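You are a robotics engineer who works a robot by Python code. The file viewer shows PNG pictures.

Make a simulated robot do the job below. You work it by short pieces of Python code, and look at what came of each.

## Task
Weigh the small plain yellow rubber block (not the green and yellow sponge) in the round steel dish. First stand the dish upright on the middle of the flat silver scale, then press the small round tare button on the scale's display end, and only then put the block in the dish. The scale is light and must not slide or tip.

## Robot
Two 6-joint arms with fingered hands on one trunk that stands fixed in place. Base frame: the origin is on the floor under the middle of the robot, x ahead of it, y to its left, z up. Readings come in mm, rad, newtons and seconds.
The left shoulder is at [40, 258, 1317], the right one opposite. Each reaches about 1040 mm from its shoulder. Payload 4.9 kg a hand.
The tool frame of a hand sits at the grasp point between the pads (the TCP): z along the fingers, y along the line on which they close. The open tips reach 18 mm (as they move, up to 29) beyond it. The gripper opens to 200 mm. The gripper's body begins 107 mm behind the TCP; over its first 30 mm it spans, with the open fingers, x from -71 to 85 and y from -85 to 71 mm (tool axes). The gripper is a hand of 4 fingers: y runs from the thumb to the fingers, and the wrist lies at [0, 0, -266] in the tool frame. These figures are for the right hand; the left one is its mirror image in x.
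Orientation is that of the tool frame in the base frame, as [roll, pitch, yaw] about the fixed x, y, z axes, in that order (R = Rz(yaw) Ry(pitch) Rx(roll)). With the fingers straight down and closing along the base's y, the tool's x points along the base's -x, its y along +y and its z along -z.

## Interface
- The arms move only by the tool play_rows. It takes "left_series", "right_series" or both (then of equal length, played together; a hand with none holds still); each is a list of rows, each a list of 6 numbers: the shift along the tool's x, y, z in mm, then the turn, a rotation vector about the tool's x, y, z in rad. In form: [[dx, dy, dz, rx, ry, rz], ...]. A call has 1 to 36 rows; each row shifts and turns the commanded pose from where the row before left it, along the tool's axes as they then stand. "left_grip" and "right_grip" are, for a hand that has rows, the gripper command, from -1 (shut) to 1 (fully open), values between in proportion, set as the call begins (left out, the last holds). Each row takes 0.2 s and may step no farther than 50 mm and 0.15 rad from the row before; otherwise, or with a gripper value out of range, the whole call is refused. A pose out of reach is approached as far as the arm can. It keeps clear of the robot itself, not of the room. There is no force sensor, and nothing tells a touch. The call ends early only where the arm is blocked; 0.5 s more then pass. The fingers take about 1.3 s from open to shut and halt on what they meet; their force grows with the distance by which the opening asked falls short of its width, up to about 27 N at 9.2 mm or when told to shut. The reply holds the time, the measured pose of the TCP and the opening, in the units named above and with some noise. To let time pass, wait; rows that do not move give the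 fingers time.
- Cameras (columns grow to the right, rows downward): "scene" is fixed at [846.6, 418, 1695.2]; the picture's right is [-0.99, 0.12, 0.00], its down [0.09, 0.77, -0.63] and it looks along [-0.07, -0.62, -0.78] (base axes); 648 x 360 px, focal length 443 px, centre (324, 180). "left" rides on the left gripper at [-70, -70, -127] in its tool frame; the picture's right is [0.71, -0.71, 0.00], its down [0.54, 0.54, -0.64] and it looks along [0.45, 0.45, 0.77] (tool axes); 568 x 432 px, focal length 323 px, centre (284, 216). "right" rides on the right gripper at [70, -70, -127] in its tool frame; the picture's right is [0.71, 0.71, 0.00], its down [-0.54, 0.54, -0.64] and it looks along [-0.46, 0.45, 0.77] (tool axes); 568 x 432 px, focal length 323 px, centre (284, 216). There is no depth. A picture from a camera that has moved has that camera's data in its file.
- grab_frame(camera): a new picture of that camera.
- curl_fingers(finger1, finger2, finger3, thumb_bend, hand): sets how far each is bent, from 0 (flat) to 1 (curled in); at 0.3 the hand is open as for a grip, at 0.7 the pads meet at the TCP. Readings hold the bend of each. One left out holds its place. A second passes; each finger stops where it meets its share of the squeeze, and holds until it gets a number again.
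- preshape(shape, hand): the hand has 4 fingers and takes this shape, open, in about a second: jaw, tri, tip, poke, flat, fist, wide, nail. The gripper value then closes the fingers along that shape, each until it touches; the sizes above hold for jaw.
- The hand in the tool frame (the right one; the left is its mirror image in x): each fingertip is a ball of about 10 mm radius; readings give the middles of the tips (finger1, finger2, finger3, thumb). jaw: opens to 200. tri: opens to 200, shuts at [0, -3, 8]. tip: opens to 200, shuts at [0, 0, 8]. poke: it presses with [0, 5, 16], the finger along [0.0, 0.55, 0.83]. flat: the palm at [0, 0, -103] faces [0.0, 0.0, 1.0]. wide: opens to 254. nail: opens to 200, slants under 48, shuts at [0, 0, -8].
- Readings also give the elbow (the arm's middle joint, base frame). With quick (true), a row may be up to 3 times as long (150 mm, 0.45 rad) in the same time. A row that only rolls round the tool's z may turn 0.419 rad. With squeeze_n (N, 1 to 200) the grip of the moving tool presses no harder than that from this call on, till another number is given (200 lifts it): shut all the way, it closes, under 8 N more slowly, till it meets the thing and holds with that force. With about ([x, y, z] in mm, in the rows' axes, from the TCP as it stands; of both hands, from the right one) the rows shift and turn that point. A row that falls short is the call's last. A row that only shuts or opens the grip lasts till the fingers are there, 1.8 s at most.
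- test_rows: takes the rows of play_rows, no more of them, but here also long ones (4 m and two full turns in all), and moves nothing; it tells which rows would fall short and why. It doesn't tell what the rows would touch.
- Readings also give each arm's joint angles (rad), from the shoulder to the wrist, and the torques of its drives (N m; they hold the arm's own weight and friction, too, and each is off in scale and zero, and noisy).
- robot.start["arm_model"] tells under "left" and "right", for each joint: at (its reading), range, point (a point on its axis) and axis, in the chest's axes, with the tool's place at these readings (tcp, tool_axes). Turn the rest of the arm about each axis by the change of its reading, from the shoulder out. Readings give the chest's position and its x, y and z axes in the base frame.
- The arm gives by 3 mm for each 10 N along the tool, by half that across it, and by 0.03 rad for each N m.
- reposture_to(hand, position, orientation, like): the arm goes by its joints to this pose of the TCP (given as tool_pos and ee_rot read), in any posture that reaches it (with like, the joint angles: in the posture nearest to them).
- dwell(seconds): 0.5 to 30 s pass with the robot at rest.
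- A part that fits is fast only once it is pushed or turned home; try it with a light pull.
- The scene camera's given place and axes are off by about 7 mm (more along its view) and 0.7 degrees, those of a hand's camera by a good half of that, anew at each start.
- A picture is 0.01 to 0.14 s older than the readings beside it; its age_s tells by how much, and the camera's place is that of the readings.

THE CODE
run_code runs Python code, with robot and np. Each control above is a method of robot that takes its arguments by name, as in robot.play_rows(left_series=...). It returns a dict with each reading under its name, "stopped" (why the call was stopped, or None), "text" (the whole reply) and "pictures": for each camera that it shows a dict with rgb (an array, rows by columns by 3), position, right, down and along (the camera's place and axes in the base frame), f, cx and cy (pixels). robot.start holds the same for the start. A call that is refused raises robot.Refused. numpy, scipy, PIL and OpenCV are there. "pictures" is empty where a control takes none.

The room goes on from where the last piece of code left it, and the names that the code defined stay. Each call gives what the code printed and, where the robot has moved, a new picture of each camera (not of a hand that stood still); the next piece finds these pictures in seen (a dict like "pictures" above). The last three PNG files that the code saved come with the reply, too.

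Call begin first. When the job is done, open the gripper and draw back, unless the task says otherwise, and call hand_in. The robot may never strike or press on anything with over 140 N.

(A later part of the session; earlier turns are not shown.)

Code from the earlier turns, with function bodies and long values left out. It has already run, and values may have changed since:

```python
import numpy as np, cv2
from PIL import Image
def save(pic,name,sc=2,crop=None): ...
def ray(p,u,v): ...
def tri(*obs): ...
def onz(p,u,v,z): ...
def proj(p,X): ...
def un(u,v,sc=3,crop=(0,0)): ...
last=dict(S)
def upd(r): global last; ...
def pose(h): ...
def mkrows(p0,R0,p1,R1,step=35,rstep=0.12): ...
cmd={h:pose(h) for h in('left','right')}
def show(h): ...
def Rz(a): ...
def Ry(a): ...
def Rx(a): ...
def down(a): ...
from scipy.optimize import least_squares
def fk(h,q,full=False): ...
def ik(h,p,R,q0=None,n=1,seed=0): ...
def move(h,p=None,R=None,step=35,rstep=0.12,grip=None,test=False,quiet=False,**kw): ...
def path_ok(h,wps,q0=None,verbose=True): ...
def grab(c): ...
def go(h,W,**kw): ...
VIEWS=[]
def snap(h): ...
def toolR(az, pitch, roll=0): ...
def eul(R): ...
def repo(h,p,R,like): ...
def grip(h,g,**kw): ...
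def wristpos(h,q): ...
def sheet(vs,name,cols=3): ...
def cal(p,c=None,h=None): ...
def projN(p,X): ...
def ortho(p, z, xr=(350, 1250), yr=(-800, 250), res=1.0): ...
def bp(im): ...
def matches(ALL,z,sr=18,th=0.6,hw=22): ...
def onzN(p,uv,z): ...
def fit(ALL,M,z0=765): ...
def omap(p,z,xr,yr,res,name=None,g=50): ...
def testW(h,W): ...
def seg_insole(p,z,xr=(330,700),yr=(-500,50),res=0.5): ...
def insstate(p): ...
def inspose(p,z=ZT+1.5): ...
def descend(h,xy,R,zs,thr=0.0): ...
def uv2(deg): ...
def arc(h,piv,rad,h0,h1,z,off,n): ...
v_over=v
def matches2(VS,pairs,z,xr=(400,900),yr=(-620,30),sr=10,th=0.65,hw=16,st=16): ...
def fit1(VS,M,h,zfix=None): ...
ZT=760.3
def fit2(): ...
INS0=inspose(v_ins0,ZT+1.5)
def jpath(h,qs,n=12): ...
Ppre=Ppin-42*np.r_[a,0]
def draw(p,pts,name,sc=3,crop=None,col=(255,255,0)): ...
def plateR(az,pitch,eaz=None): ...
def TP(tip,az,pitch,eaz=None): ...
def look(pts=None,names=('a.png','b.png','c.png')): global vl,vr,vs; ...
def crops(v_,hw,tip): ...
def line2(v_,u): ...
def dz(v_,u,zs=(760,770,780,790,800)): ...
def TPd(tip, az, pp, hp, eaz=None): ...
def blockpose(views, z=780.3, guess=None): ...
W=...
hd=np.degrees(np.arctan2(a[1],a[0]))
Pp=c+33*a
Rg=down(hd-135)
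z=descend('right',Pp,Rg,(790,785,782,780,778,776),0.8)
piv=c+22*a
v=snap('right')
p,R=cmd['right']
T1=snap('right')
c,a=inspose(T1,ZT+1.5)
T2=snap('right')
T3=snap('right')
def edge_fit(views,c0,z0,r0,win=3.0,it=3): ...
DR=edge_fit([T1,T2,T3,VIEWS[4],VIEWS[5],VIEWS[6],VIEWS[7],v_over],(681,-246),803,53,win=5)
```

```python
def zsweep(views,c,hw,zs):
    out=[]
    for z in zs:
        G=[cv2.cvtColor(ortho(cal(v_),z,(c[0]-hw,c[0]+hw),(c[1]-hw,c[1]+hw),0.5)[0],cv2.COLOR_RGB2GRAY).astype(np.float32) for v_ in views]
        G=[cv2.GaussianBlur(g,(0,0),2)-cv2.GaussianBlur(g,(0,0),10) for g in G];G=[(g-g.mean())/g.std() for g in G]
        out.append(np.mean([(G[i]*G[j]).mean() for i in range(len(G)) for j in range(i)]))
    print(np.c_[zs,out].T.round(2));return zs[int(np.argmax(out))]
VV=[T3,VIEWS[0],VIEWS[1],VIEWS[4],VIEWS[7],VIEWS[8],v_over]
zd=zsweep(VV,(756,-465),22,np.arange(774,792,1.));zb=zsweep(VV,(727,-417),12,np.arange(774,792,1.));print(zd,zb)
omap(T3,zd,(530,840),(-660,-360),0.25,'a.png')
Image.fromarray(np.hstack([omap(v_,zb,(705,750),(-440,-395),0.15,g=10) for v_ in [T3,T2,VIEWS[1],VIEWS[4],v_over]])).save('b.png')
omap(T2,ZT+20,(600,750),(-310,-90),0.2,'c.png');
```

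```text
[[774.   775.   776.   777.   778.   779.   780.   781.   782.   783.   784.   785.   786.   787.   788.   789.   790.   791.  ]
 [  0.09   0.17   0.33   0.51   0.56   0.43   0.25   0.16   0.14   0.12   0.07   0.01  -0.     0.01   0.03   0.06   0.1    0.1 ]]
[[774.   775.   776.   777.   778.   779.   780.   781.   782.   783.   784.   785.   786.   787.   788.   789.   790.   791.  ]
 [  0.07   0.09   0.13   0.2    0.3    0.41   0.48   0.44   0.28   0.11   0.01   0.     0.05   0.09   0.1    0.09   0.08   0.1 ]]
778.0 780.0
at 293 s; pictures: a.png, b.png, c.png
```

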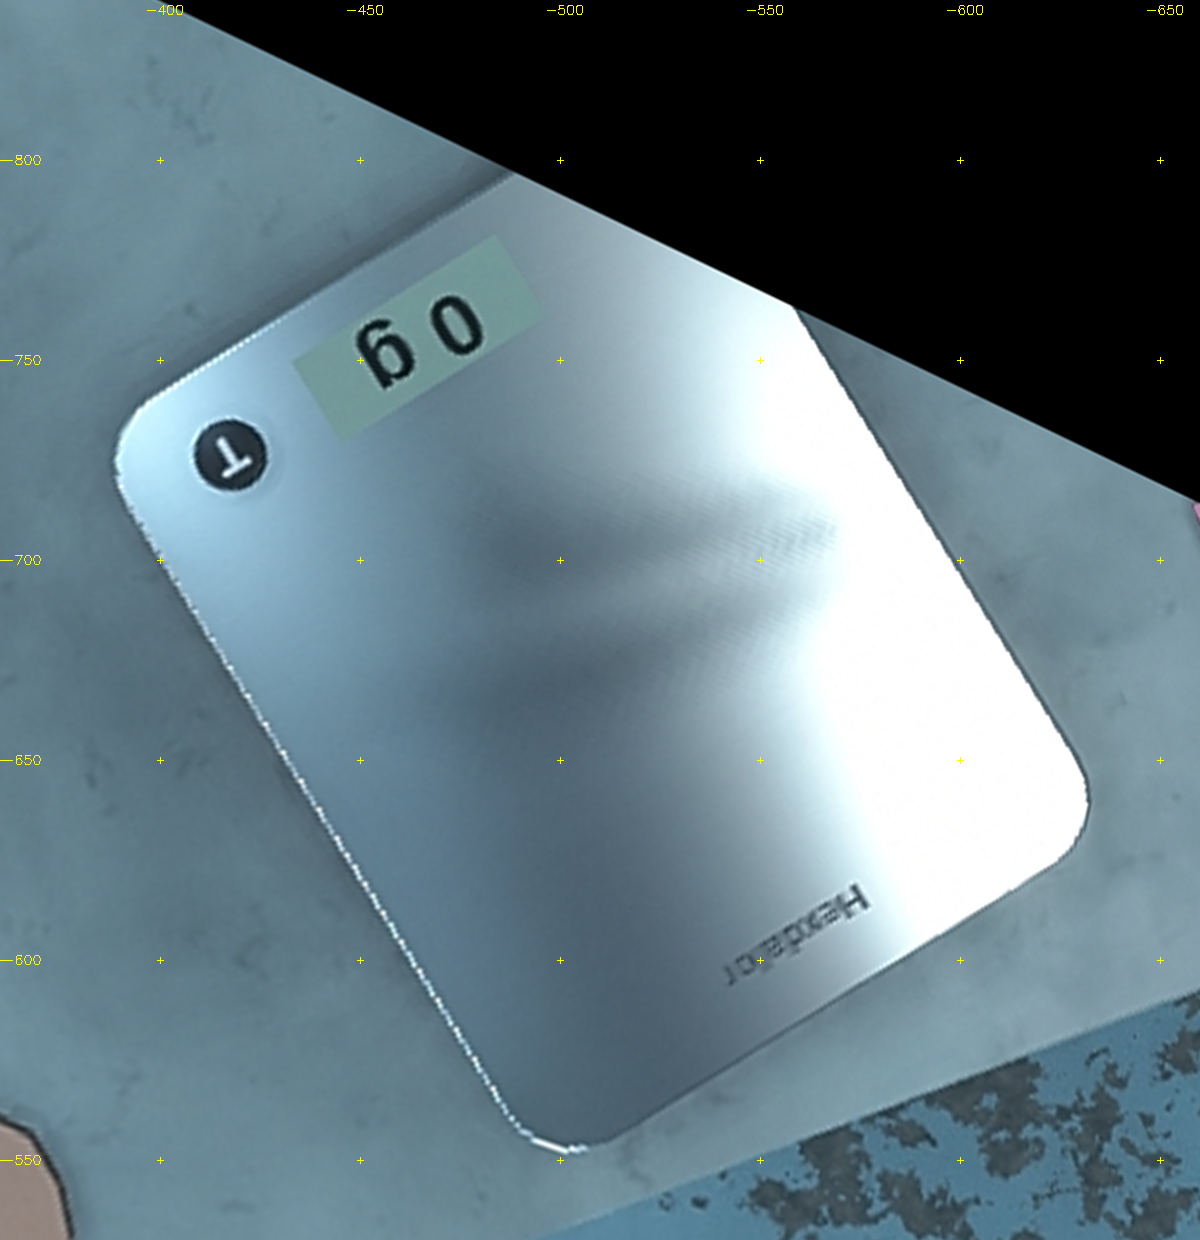

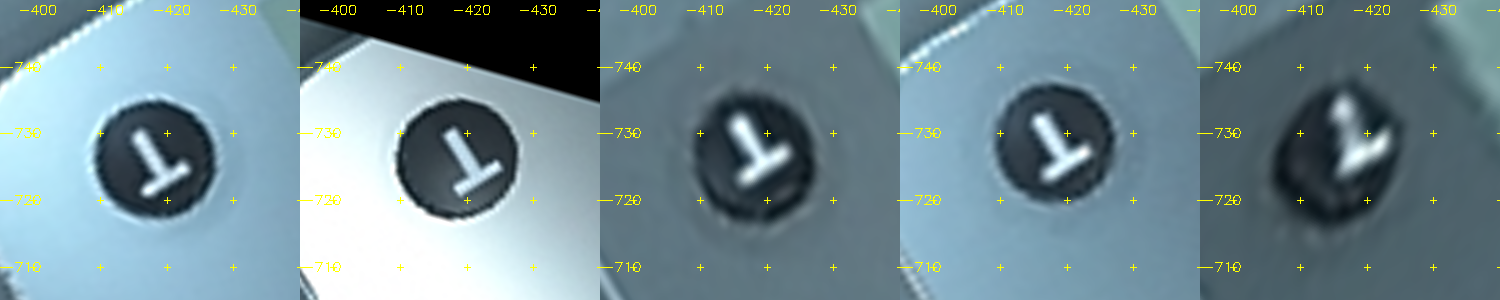

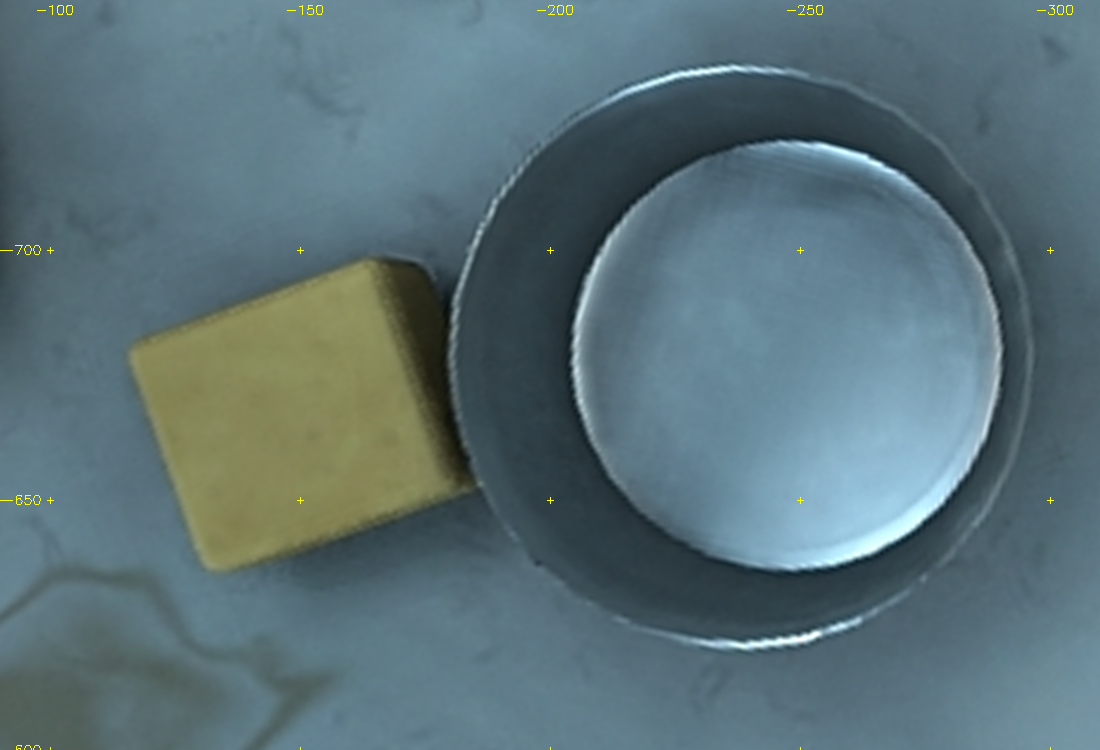

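```python
SC=np.array([681.8,-510.4]);BTN=np.array([726.3,-418.0]);ZS=777.8;DC=DR[:2].copy()
upd(robot.preshape(shape='jaw',hand='right'));grip('right',0.35)
Rd=down(-37)
go('right',[([660,-380,910],Ry(-12)@down(30)),([*DC,860],Rd)],rstep=0.14)
def settle(h,p,R=None,n=2,tol=0.8,mask=(1,1,1)):
    p=np.array(p,float)
    for i in range(n):
        err=(p-pose(h)[0])*mask
        if np.abs(err).max()<tol: break
        move(h,cmd[h][0]+0.8*err,R,quiet=True)
    show(h)
move('right',[*DC,825],Rd,step=10,quiet=True);settle('right',[*DC,825])
v=snap('right')
ring=lambda c_,r_,z_:[[c_[0]+r_*np.cos(t),c_[1]+r_*np.sin(t),z_] for t in np.linspace(0,6.28,25)]
draw(v,ring(DC,53.2,800.3),'a.png',2);
```

```text
right gap 134.8 tips [[77.2, 0.7, 7.9], [0.2, 76.6, 8.5], [-76.4, 0.4, 7.7], [0.1, -77.0, 8.9]] bend [0.43, 0.43, 0.43, 0.43]
right t 300.4 pos [681.3, -245.5, 861.0] rot [-3.14, 0.001, 2.494] gap 135.2 q [0.651, -0.026, 0.0, 1.216, 0.873, -2.384, -0.016] elbow [289.7, -247.9, 1042.2] stopped None
right t 302.4 pos [679.1, -243.9, 824.4] rot [-3.14, 0.002, 2.499] gap 135.2 q [0.625, -0.028, 0.0, 1.171, 0.785, -2.255, -0.105] elbow [285.4, -247.7, 1034.0] stopped None
at 302 s; pictures: scene, right, a.png
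```

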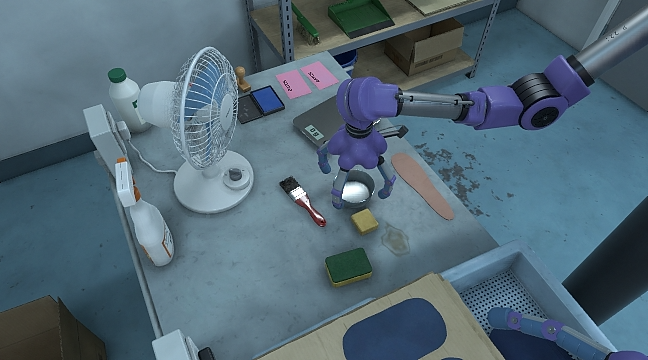

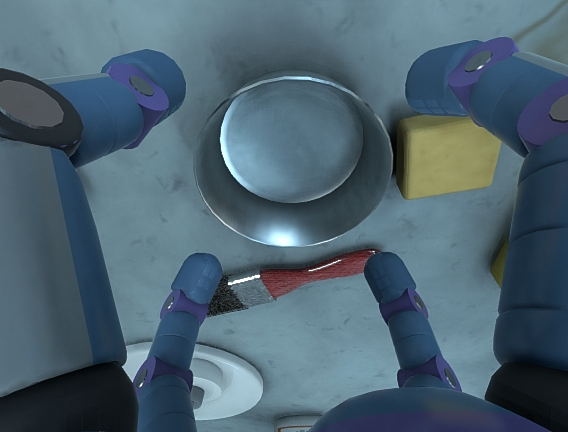

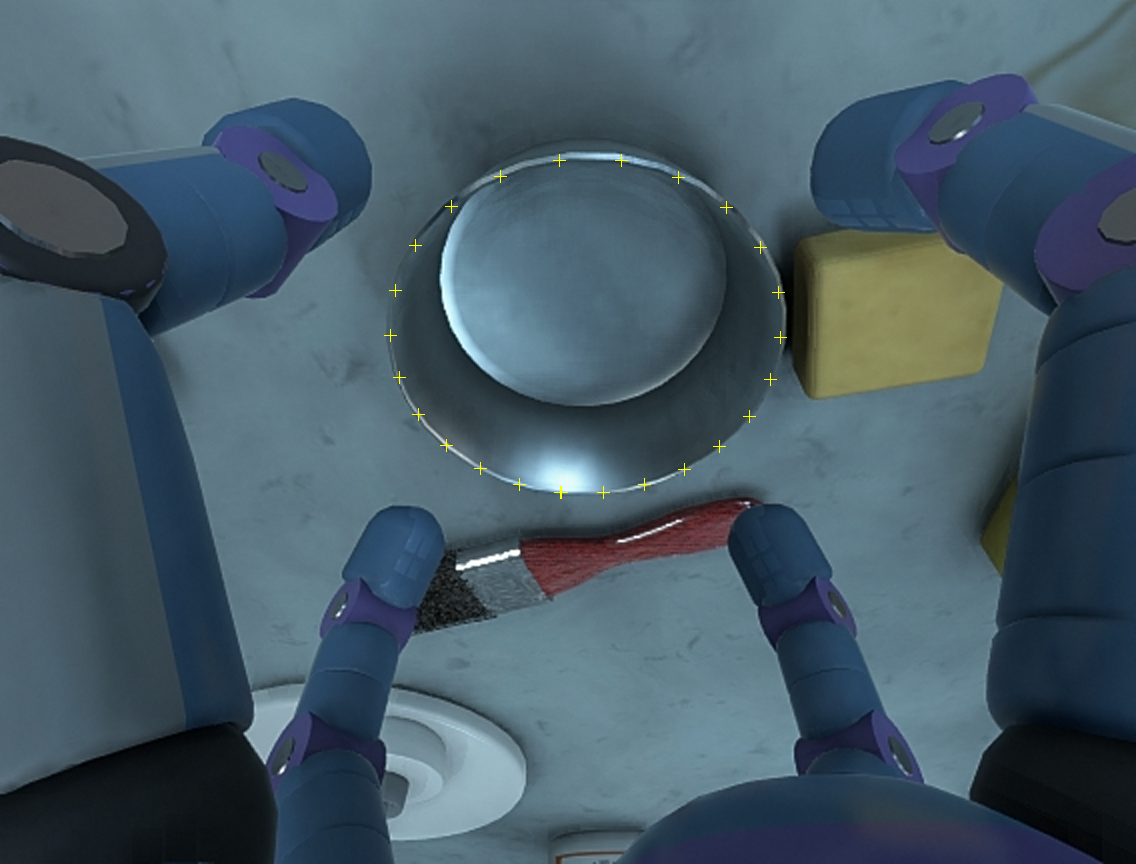

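```python
move('right',cmd['right'][0]+[0,0.5,-31.5],Rd,step=8,quiet=True);settle('right',[679.3,-242.7,793])
grip('right',0.15)
grip('right',-1,squeeze_n=9);r=upd(robot.dwell(seconds=1));print(r['right_finger_gap'],r['right_fingertips']);show('right')
zg=last['right_tool_pos'][2];vg=snap('right')
move('right',cmd['right'][0]+[0,0,20],step=5,quiet=True)
move('right',cmd['right'][0]+[0,0,30],step=10)
print(last['right_fingertips']);v=snap('right')
Image.fromarray(np.hstack([draw(vg,[],None,2,(100,60,480,360)),draw(v,[],None,2,(100,60,480,360))])).save('a.png')
```

```text
right t 303.7 pos [679.3, -243.1, 793.6] rot [-3.138, 0.001, 2.499] gap 135.2 q [0.616, -0.03, 0.0, 1.107, 0.714, -2.14, -0.175] elbow [281.9, -246.9, 1030.5] stopped None
right gap 113.7 tips [[66.0, 0.2, 7.8], [-0.2, 65.7, 7.9], [-65.8, 0.4, 7.2], [-0.6, -67.3, 8.3]] bend [0.48, 0.47, 0.48, 0.47]
right gap 95.6 tips [[58.2, -0.6, 7.6], [-0.8, 58.3, 8.3], [-57.8, -0.8, 8.6], [-0.6, -57.4, 7.9]] bend [0.51, 0.51, 0.51, 0.51]
95.6 [[58.2, -0.6, 7.6], [-0.8, 58.3, 8.3], [-57.8, -0.8, 8.6], [-0.6, -57.4, 7.9]]
right t 307.4 pos [680.1, -242.2, 793.3] rot [-3.14, 0.001, 2.499] gap 95.6 q [0.614, -0.028, 0.0, 1.107, 0.712, -2.136, -0.176] elbow [281.0, -249.2, 1031.7] stopped None
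right t 309.6 pos [680.8, -241.1, 844.2] rot [-3.14, 0.002, 2.497] gap 95.6 q [0.637, -0.033, 0.0, 1.201, 0.829, -2.327, -0.056] elbow [287.4, -246.1, 1038.1] stopped None
[[58.2, -0.6, 7.6], [-0.8, 58.3, 8.3], [-57.8, -0.8, 8.6], [-0.6, -57.4, 7.9]]
at 310 s; pictures: scene, right, a.png
```

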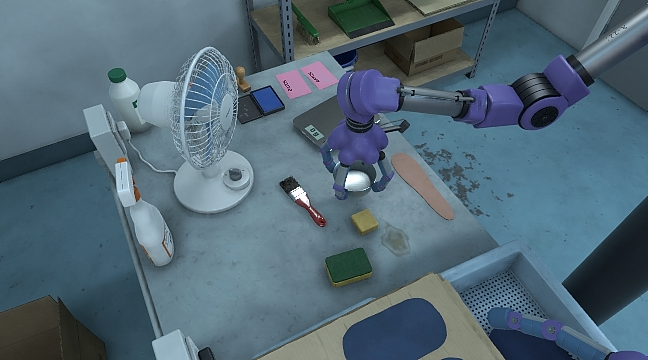

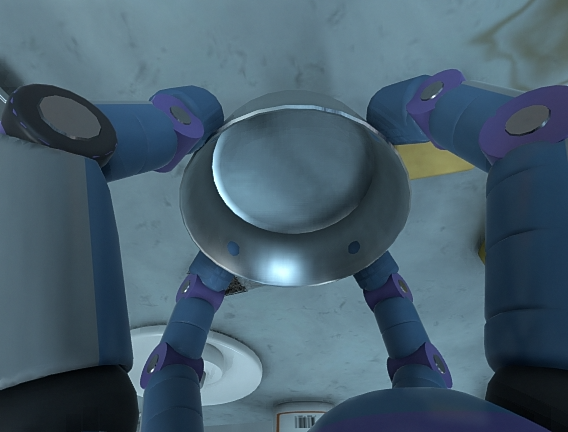

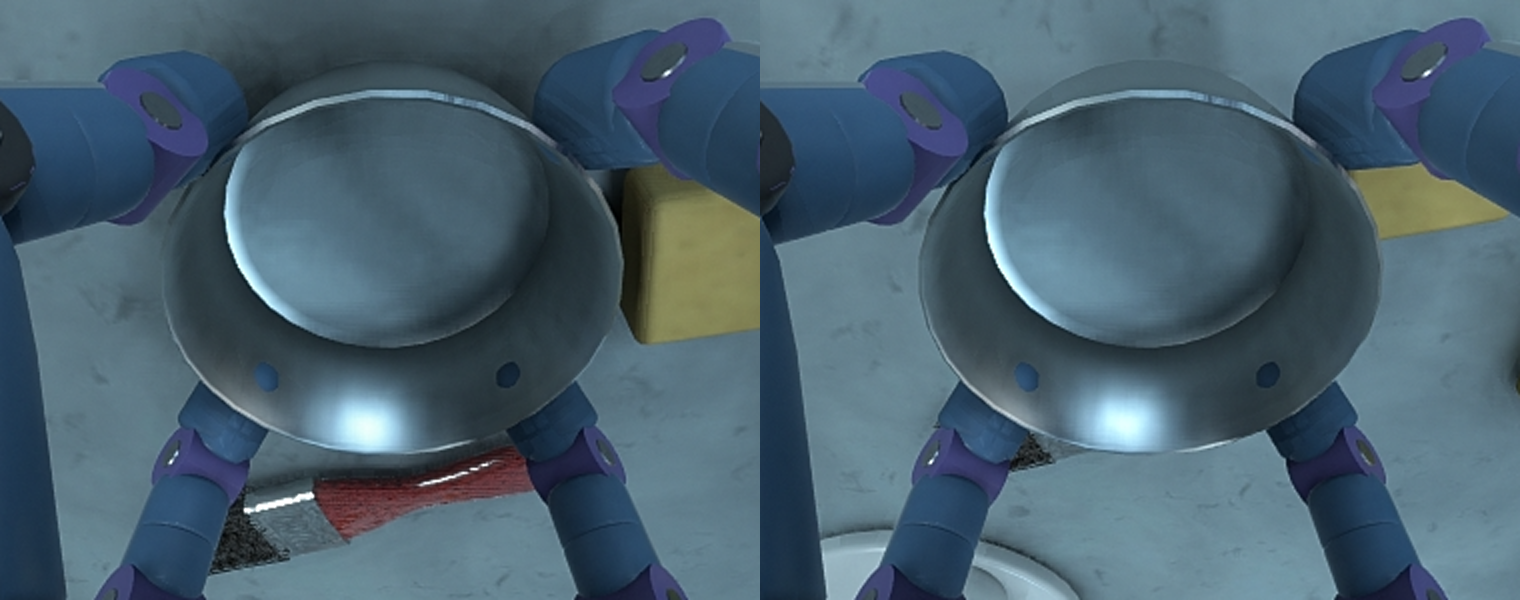

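```python
DT=np.array([678.5,-512.5]);Rd2=down(-37)
go('right',[([*DT,845],Rd2)],step=14)
move('right',[*DT,817],step=5,quiet=True);settle('right',[*DT,817],n=3,tol=0.7)
v=snap('right');draw(v,[[*SC,ZS],[*BTN,780.5]],'a.png',2);print(last['right_joint torques'])
```

```text
right t 314.1 pos [682.6, -512.8, 845.4] rot [-3.141, 0.0, 2.497] gap 95.9 q [0.756, 0.407, 0.0, 0.909, 1.014, -2.105, -0.454] elbow [297.3, -405.2, 1088.5] stopped None
right t 317.2 pos [677.0, -513.8, 816.2] rot [-3.139, 0.002, 2.497] gap 95.7 q [0.73, 0.401, 0.0, 0.881, 0.967, -2.023, -0.504] elbow [292.9, -402.7, 1084.1] stopped None
[40.91, 9.39, -0.48, 9.56, 0.11, -0.07, 0.16]
at 317 s; pictures: scene, right, a.png
```

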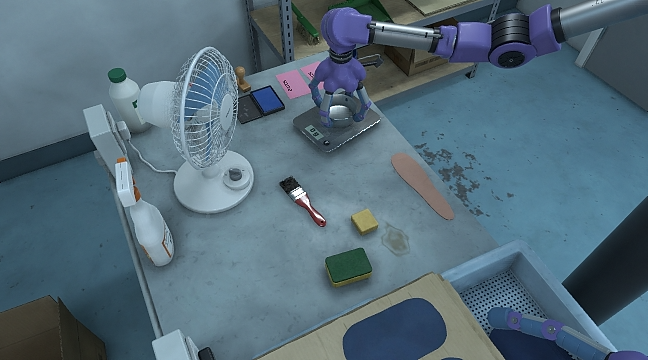

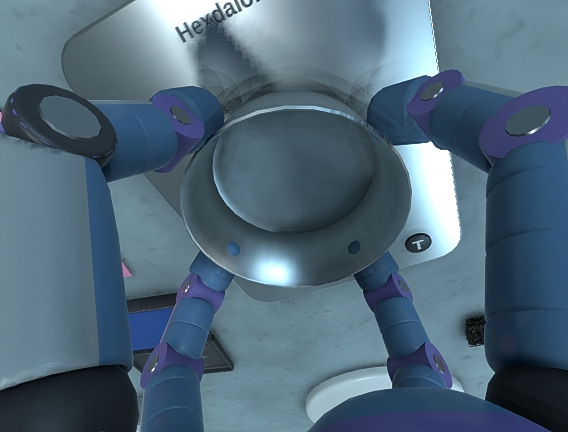

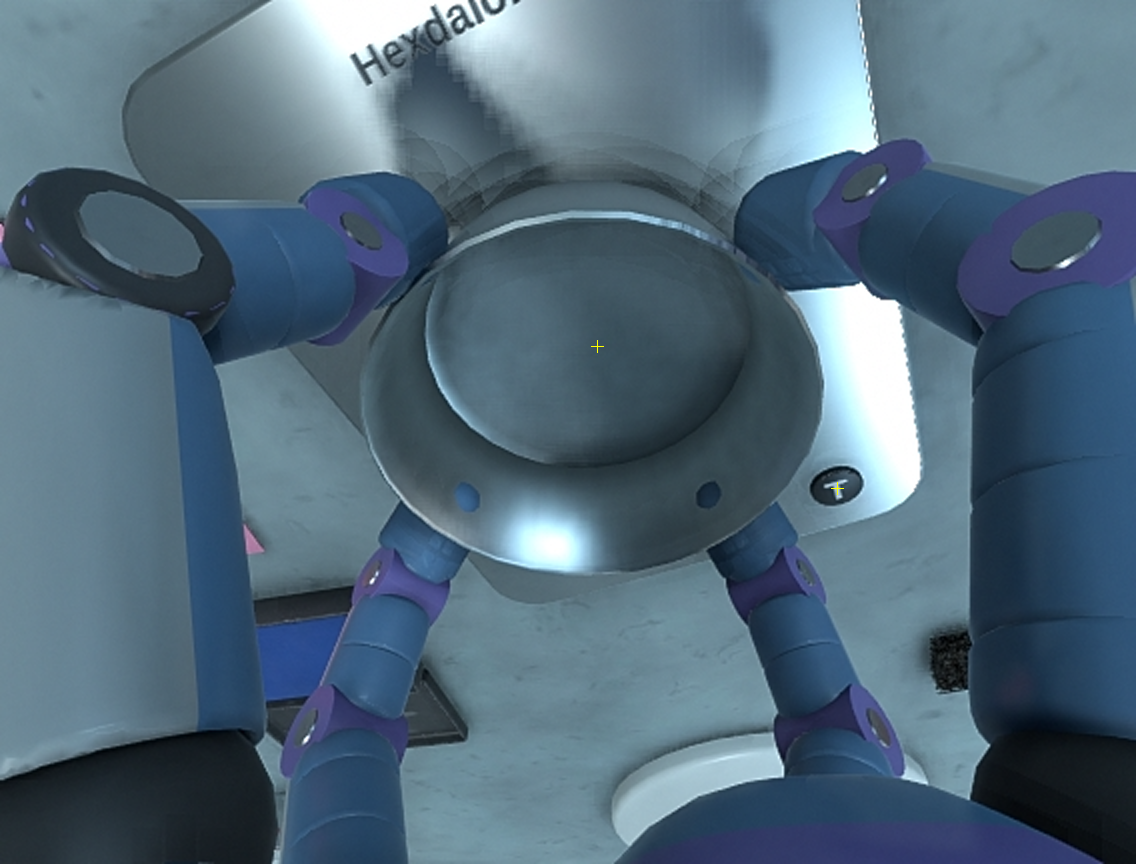

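```python
def disp(v_,res=0.25):
    # upright rectified picture of the display
    u=uv2(31.9);w=np.array([-u[1],u[0]]);c0=np.array([755.5,-464.5])
    s,t=np.meshgrid(np.arange(-38,38,res),np.arange(-17,17,res))
    P=np.dstack([c0[0]+s*w[0]+t*u[0],c0[1]+s*w[1]+t*u[1],np.full_like(s,ZS)]);uv=projN(cal(v_),P).astype(np.float32)
    return cv2.remap(np.asarray(v_['rgb']).astype(np.uint8),uv[...,0],uv[...,1],cv2.INTER_CUBIC)
def sc():
    v_=grab('scene');v_['h']='scene';return v_
move('right',cmd['right'][0]+[2.5,1.5,-2],step=2,quiet=True)
ims=[disp(sc())]
for i in range(5):
    if last['right_tool_pos'][2]<=811.2: break
    move('right',cmd['right'][0]+[0,0,-1.2],quiet=True);print(cmd['right'][0][2],last['right_tool_pos'],last['right_joint torques']);ims.append(disp(sc()))
Image.fromarray(np.hstack(ims)).save('a.png')
```

```text
814.44 [681.0, -509.1, 814.1] [41.84, 8.49, -0.38, 9.4, 0.12, -0.06, 0.16]
813.24 [680.5, -510.8, 812.4] [42.34, 9.17, -0.2, 9.55, -0.08, 0.04, 0.15]
812.04 [680.0, -510.4, 810.5] [41.48, 8.57, 0.02, 9.41, 0.16, -0.11, 0.21]
at 320 s; pictures: scene, right, a.png
```

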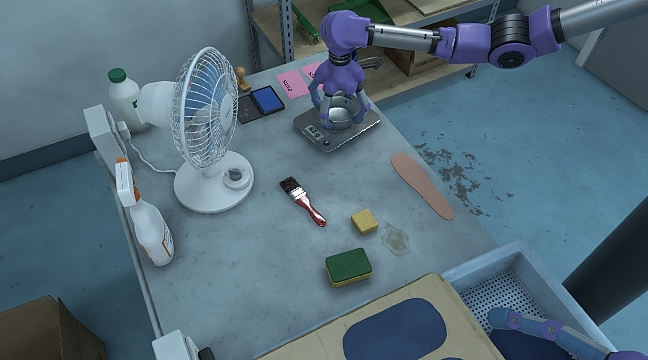

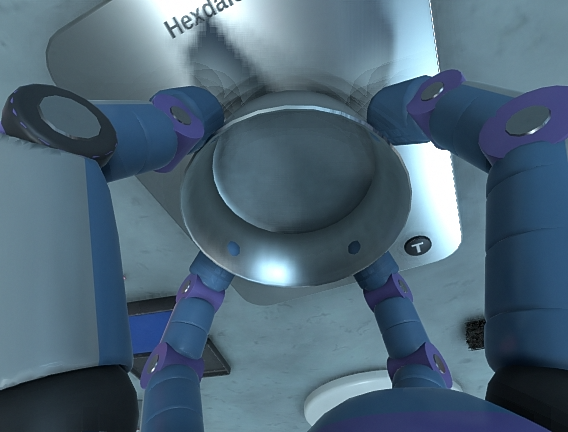

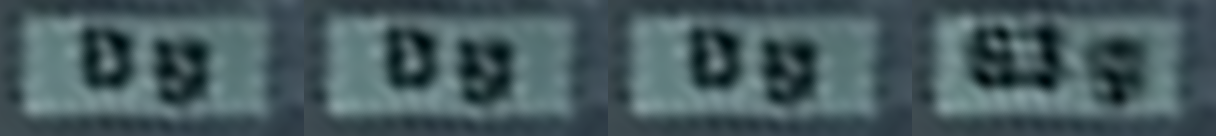

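```python
grip('right',0.08);grip('right',0.3)
move('right',cmd['right'][0]+[0,0,55],step=8)
upd(robot.preshape(shape='wide',hand='right'))
go('right',[([700,-480,915],Ry(-22)@down(110))],rstep=0.14)
upd(robot.dwell(seconds=1));T4=snap('right')
DR2=edge_fit([T4],(680,-510.4),817.8,53.2,it=1)
Image.fromarray(disp(T4)).save('b.png')
draw(T4,ring(SC,53.2,817.8)+[[*BTN,780.5]],'a.png',3);
```

```text
right gap 108.1 tips [[63.6, -0.7, 7.7], [0.1, 64.3, 7.4], [-63.9, 0.3, 7.9], [0.9, -64.1, 8.2]] bend [0.48, 0.48, 0.48, 0.48]
right gap 129.2 tips [[74.0, -0.4, 8.6], [-0.1, 74.2, 8.0], [-73.7, 0.3, 8.7], [-0.7, -73.7, 8.5]] bend [0.44, 0.44, 0.44, 0.44]
right t 323.2 pos [679.8, -510.9, 866.2] rot [-3.141, 0.002, 2.497] gap 129.3 q [0.744, 0.417, 0.0, 0.981, 1.079, -2.194, -0.386] elbow [293.9, -408.3, 1088.1] stopped None
right t 328.7 pos [703.1, -479.2, 913.9] rot [-2.779, -0.134, -1.237] gap 253.3 q [0.492, 0.499, 0.0, 1.435, 1.1, -1.892, -2.958] elbow [223.6, -439.3, 1043.9] stopped None
[ 741.2 -518.  1065.     0. ] 76 0.0
at 330 s; pictures: scene, right, b.png, a.png
```

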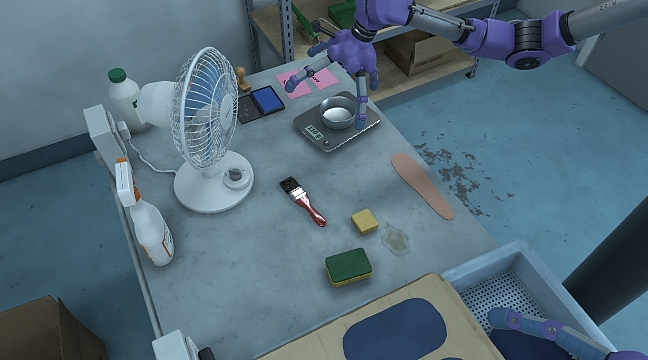

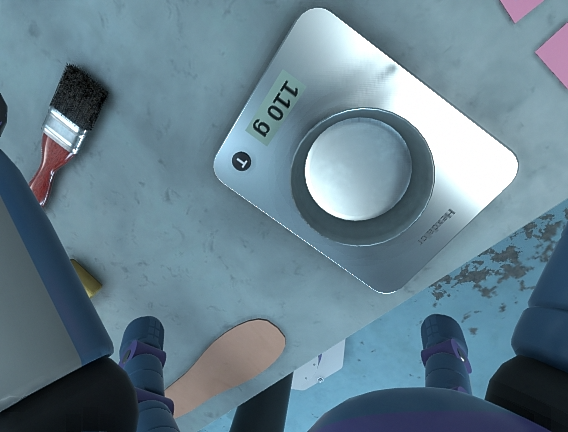

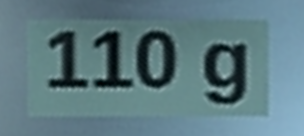

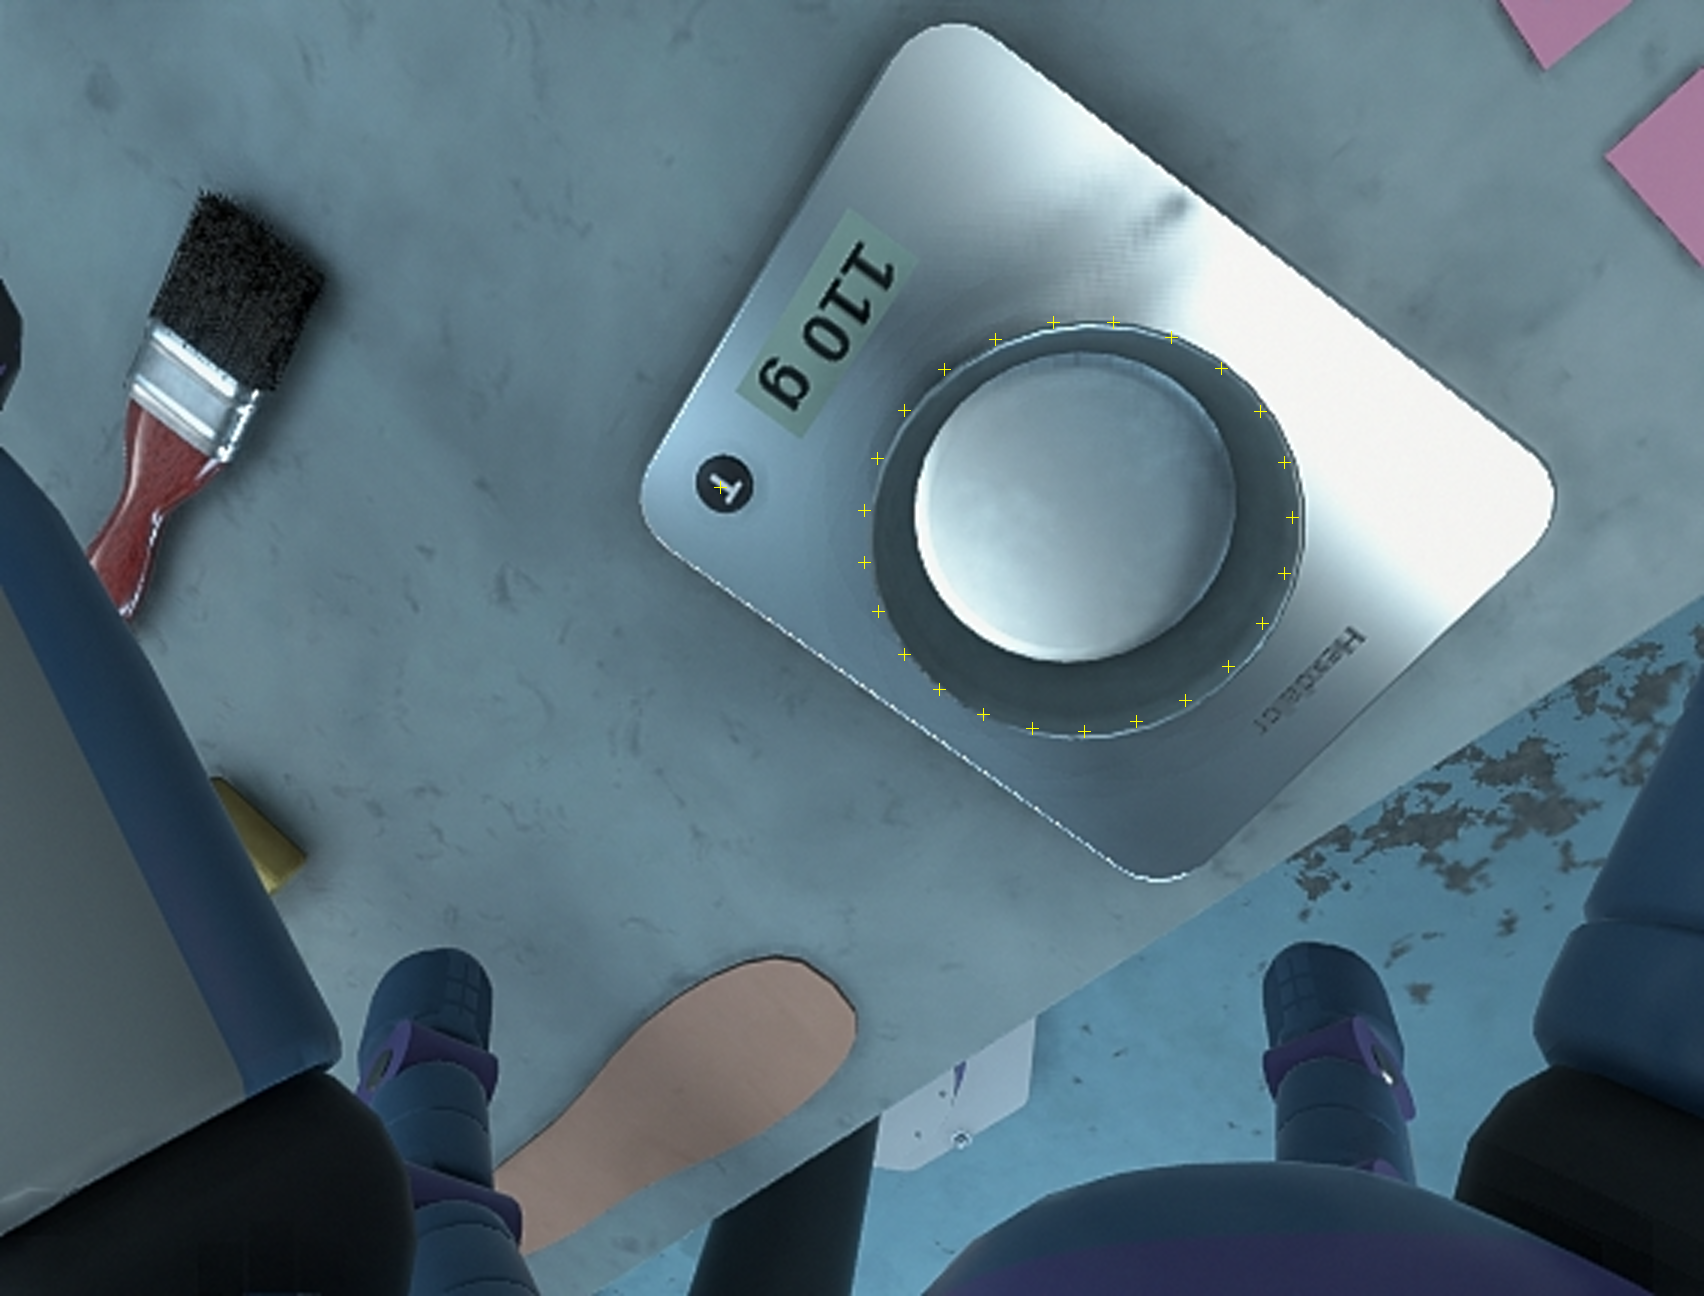

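```python
DC2=np.array([680.0,-512.3])
go('right',[([700,-430,900],Ry(-8)@down(30))],rstep=0.14)
r=upd(robot.preshape(shape='poke',hand='right'));r=upd(robot.dwell(seconds=1));print(r['right_fingertips'],r['right_bend'])
v=snap('right');save(v,'a.png',2)
```

```text
right t 332.2 pos [703.3, -430.2, 901.0] rot [-3.065, 0.121, -2.613] gap 253.3 q [0.667, 0.323, 0.0, 1.234, 1.066, -2.217, -1.417] elbow [285.8, -376.7, 1057.6] stopped None
[[34.7, 0.0, -38.8], [-0.2, 34.1, -38.9], [-34.1, 0.4, -39.4], [-0.4, 0.2, 8.5]] [0.75, 0.75, 0.75, 0.8]
at 335 s; pictures: scene, right, a.png
```

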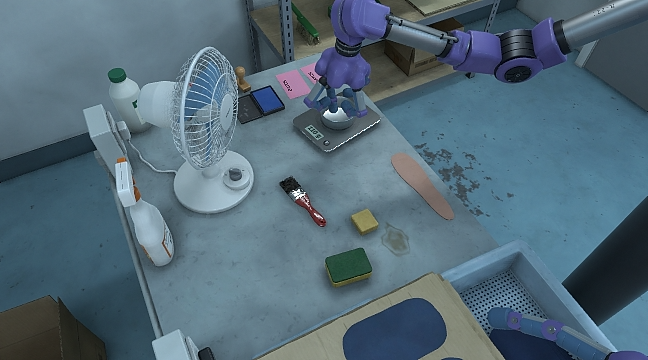

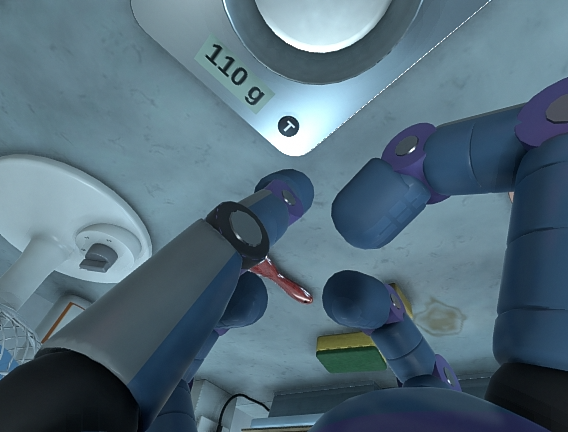

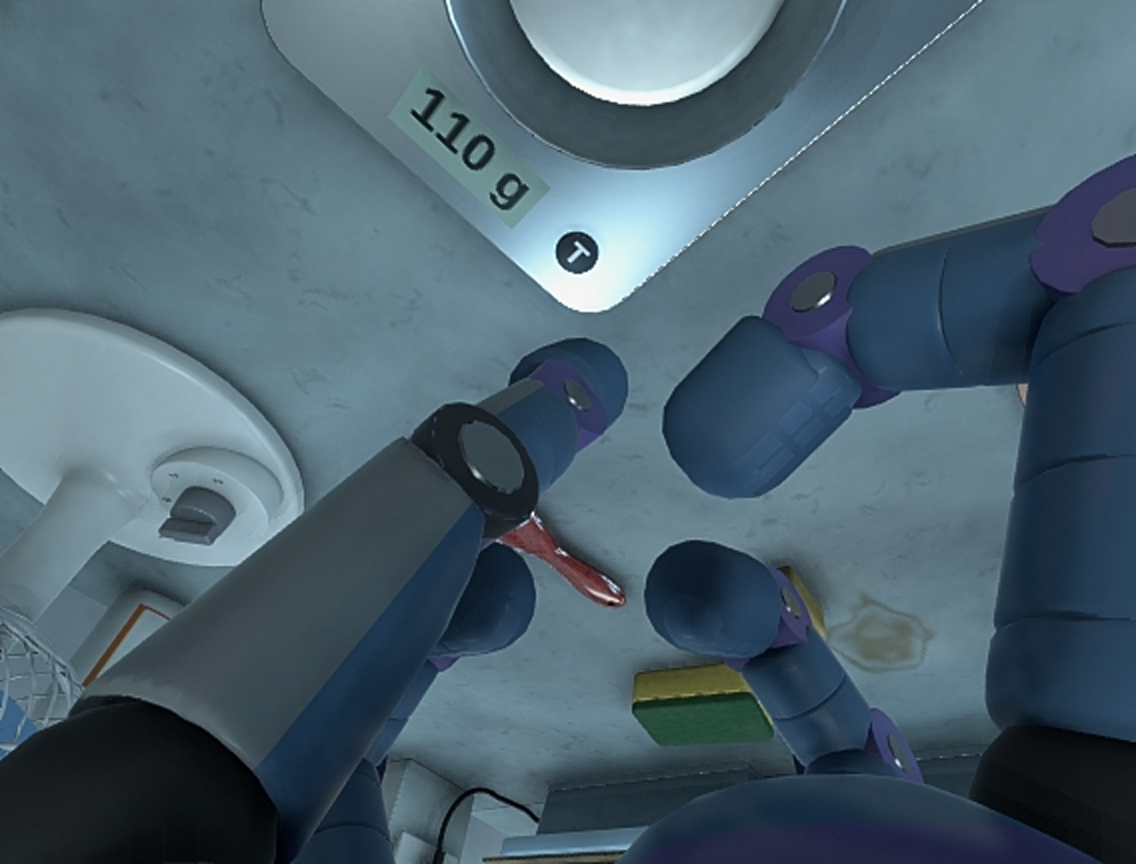

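```python
Rb_=down(19)
b1=onzN(cal(v),np.array([un(577,252,2)]),780.5)[0];b2=onzN(cal(T4),np.array([un(725,484,3)]),780.5)[0];print(b1,b2)
BTN=np.array([726.8,-418.6])
go('right',[([*BTN,850],Rb_)],step=15)
move('right',[*BTN,808],step=8,quiet=True);settle('right',[*BTN,808],n=3,tol=0.7)
v=snap('right');p_,R_=pose('right');th=p_+R_@np.array(last['right_fingertips'][3]);print('thumb',th)
draw(v,[[*BTN,780.5],th],'a.png',3);draw(sc(),[[*BTN,780.5]],'b.png',7,(270,60,410,170));
```

```text
[ 723.542 -419.21   780.5  ] [ 726.731 -419.662  780.5  ]
right t 336.1 pos [729.6, -418.8, 850.7] rot [-3.139, 0.001, -2.809] gap 0.1 q [0.864, 0.239, 0.0, 0.799, 0.85, -2.059, -1.377] elbow [340.2, -345.3, 1105.9] stopped None
right t 339.3 pos [726.8, -417.6, 808.2] rot [-3.138, 0.003, -2.806] gap 0.1 q [0.846, 0.232, 0.0, 0.724, 0.773, -1.923, -1.457] elbow [333.3, -343.8, 1102.7] stopped None
thumb [ 727.146 -417.3    799.701]
at 339 s; pictures: scene, right, a.png, b.png
```

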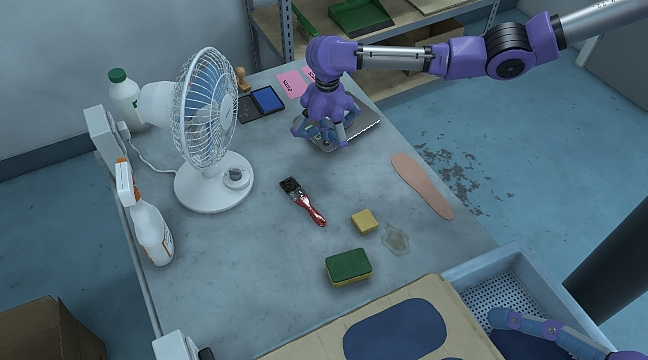

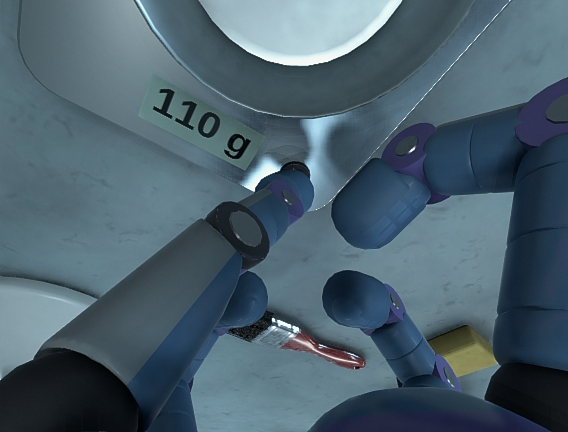

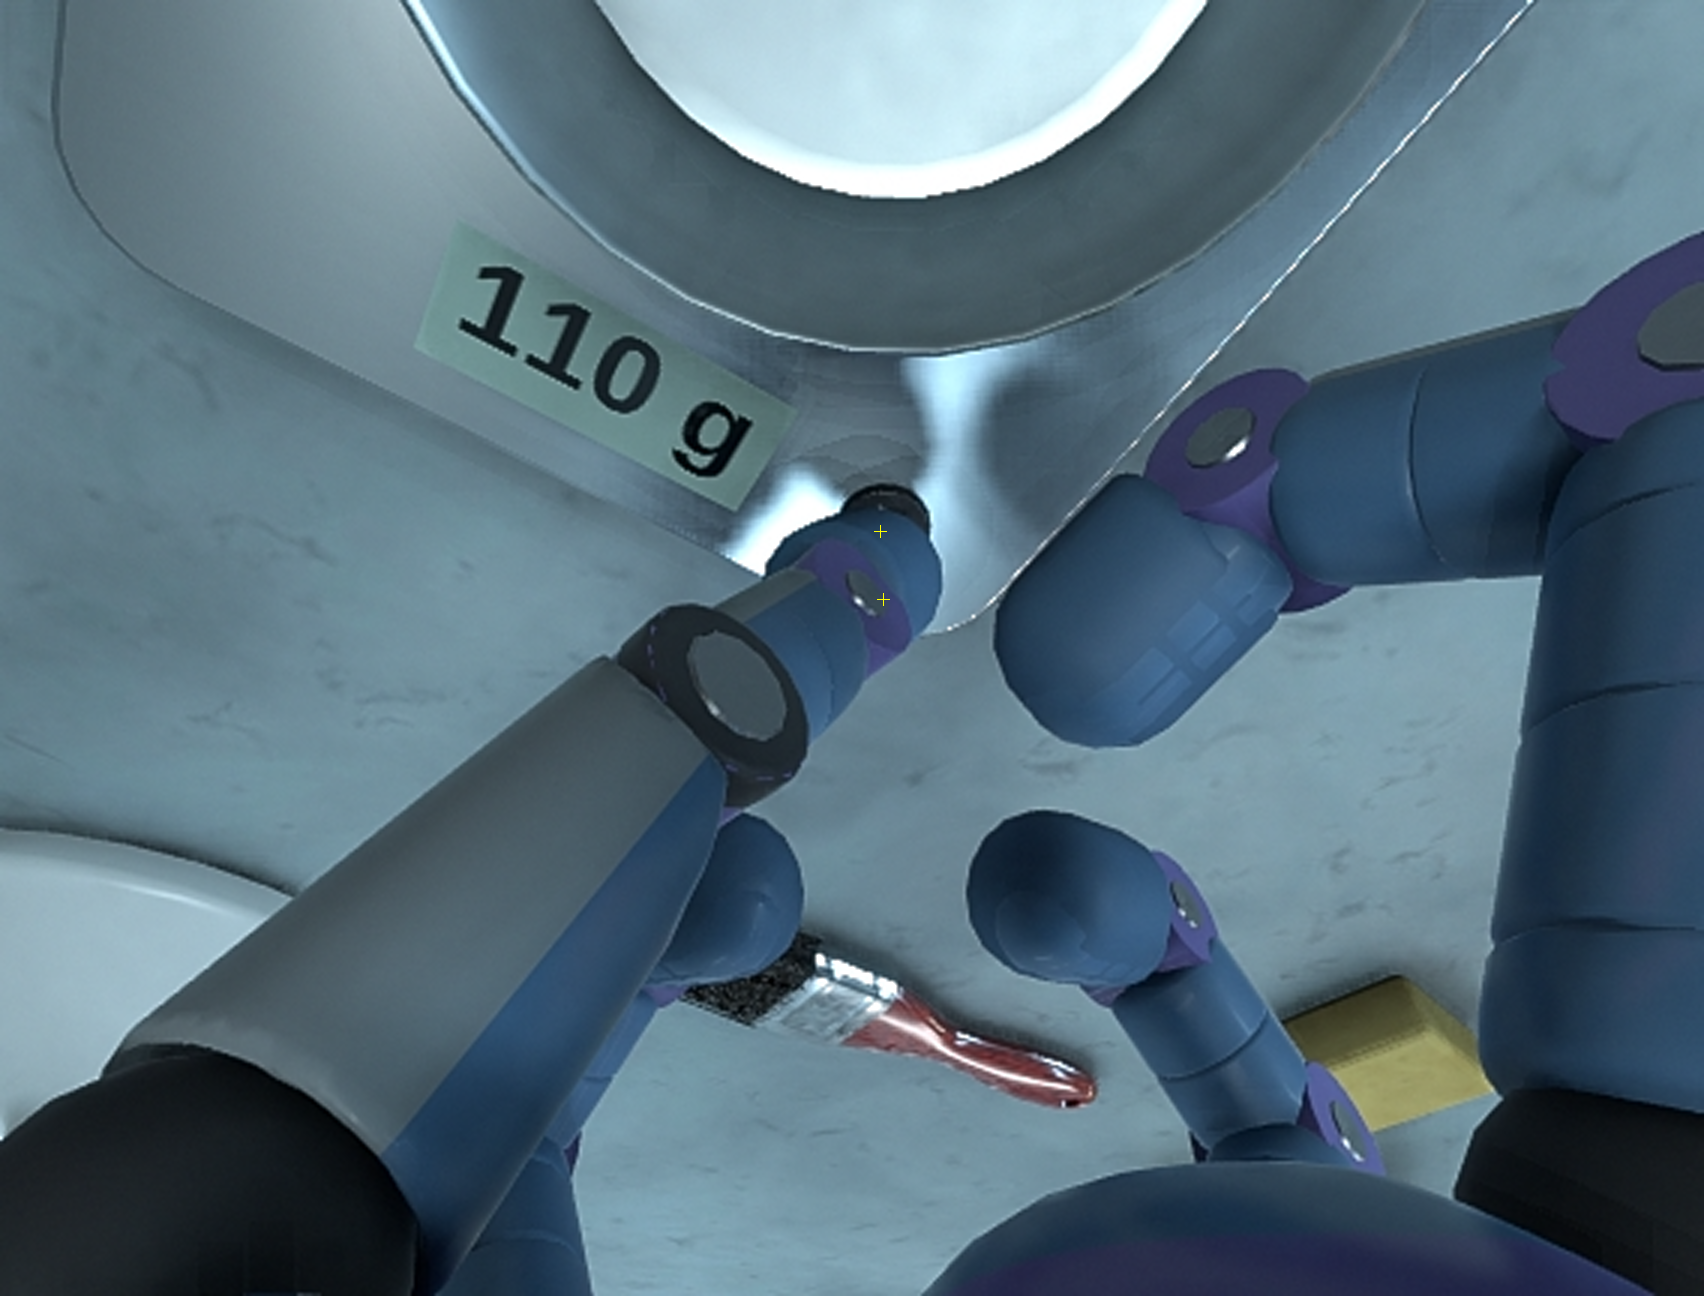

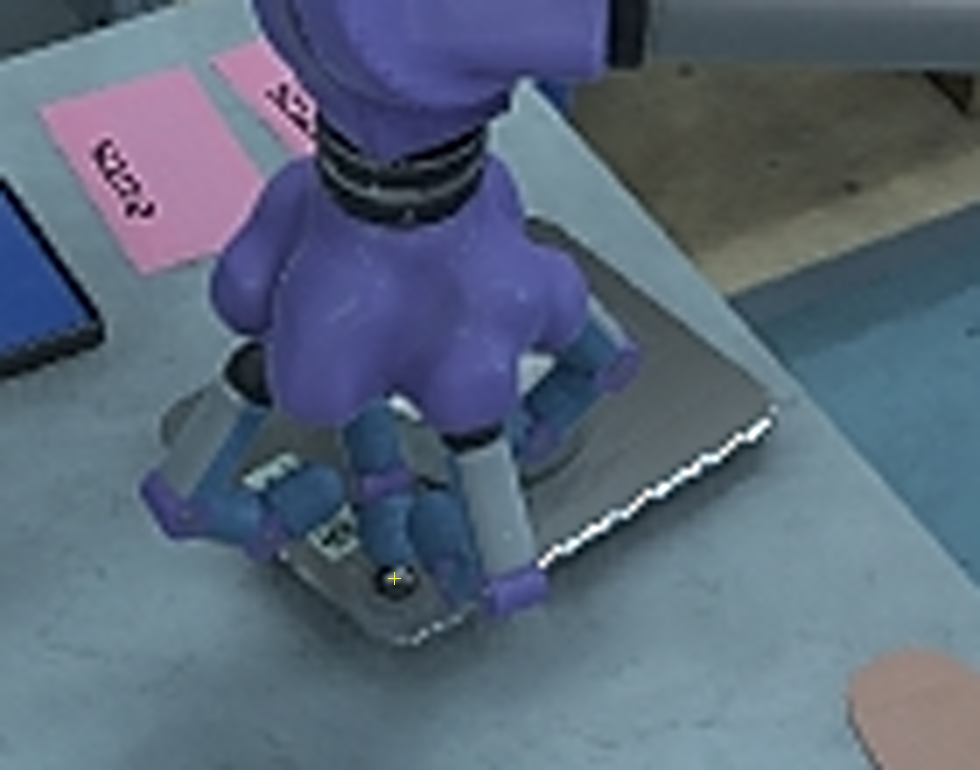

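```python
move('right',cmd['right'][0]+[-1,-1.5,-5],step=2)
ims=[]
def stepdown(n,dz=1.0):
    for i in range(n):
        move('right',cmd['right'][0]+[0,0,-dz],quiet=True);v_=snap('right')
        im=disp(v_,0.3).copy();cv2.putText(im,'%.1f/%.1f'%(cmd['right'][0][2],last['right_tool_pos'][2]),(2,12),0,0.45,(255,255,0),1);ims.append(im)
        print(round(cmd['right'][0][2],1),last['right_tool_pos'],last['right_fingertips'][3],last['right_joint torques'])
    Image.fromarray(np.hstack(ims[-7:])).save('a.png')
stepdown(5)
```

```text
right t 340.2 pos [725.7, -420.0, 803.1] rot [-3.138, 0.003, -2.808] gap 0.1 q [0.846, 0.234, 0.0, 0.709, 0.764, -1.902, -1.47] elbow [332.8, -343.4, 1102.7] stopped None
802.3 [725.0, -421.0, 801.0] [-0.4, 0.2, 8.5] [45.51, 4.27, -0.1, 9.32, 0.05, 0.05, 0.11]
801.3 [725.3, -420.9, 801.3] [-0.4, 0.2, 8.5] [44.36, 3.92, -0.09, 9.1, 0.04, -0.05, 0.14]
800.3 [725.2, -419.1, 800.3] [-0.4, 0.2, 8.5] [43.94, 4.15, -0.01, 9.64, 0.09, -0.03, 0.23]
799.3 [725.4, -419.1, 799.8] [-0.4, 0.2, 8.5] [44.08, 4.08, 0.01, 8.88, 0.06, 0.01, 0.14]
798.3 [726.3, -420.2, 799.4] [-0.4, 0.2, 8.5] [42.85, 3.9, 0.05, 8.85, 0.07, 0.1, 0.14]
at 343 s; pictures: scene, right, a.png
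```

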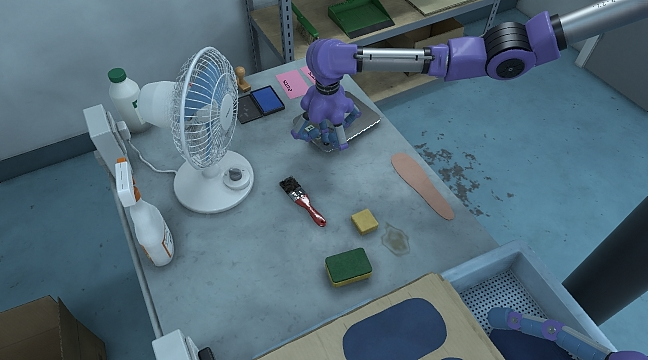

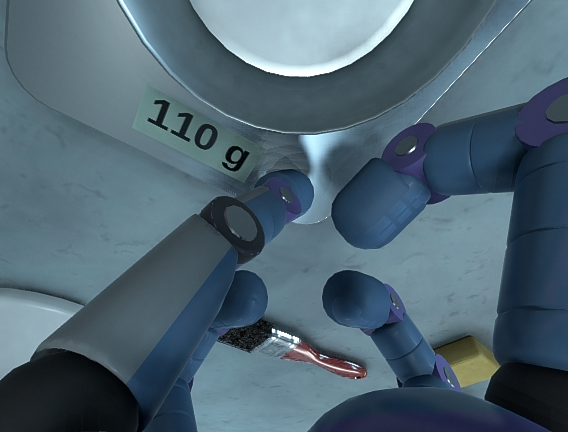

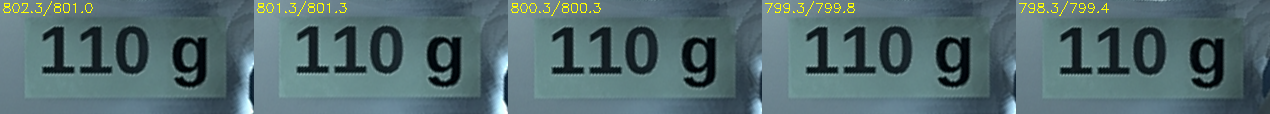

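```python
stepdown(1)
```

```text
797.3 [725.7, -421.2, 797.3] [-0.4, 0.2, 8.5] [41.8, 3.52, 0.01, 9.23, 0.22, 0.08, 0.1]
at 343 s; pictures: scene, a.png
```

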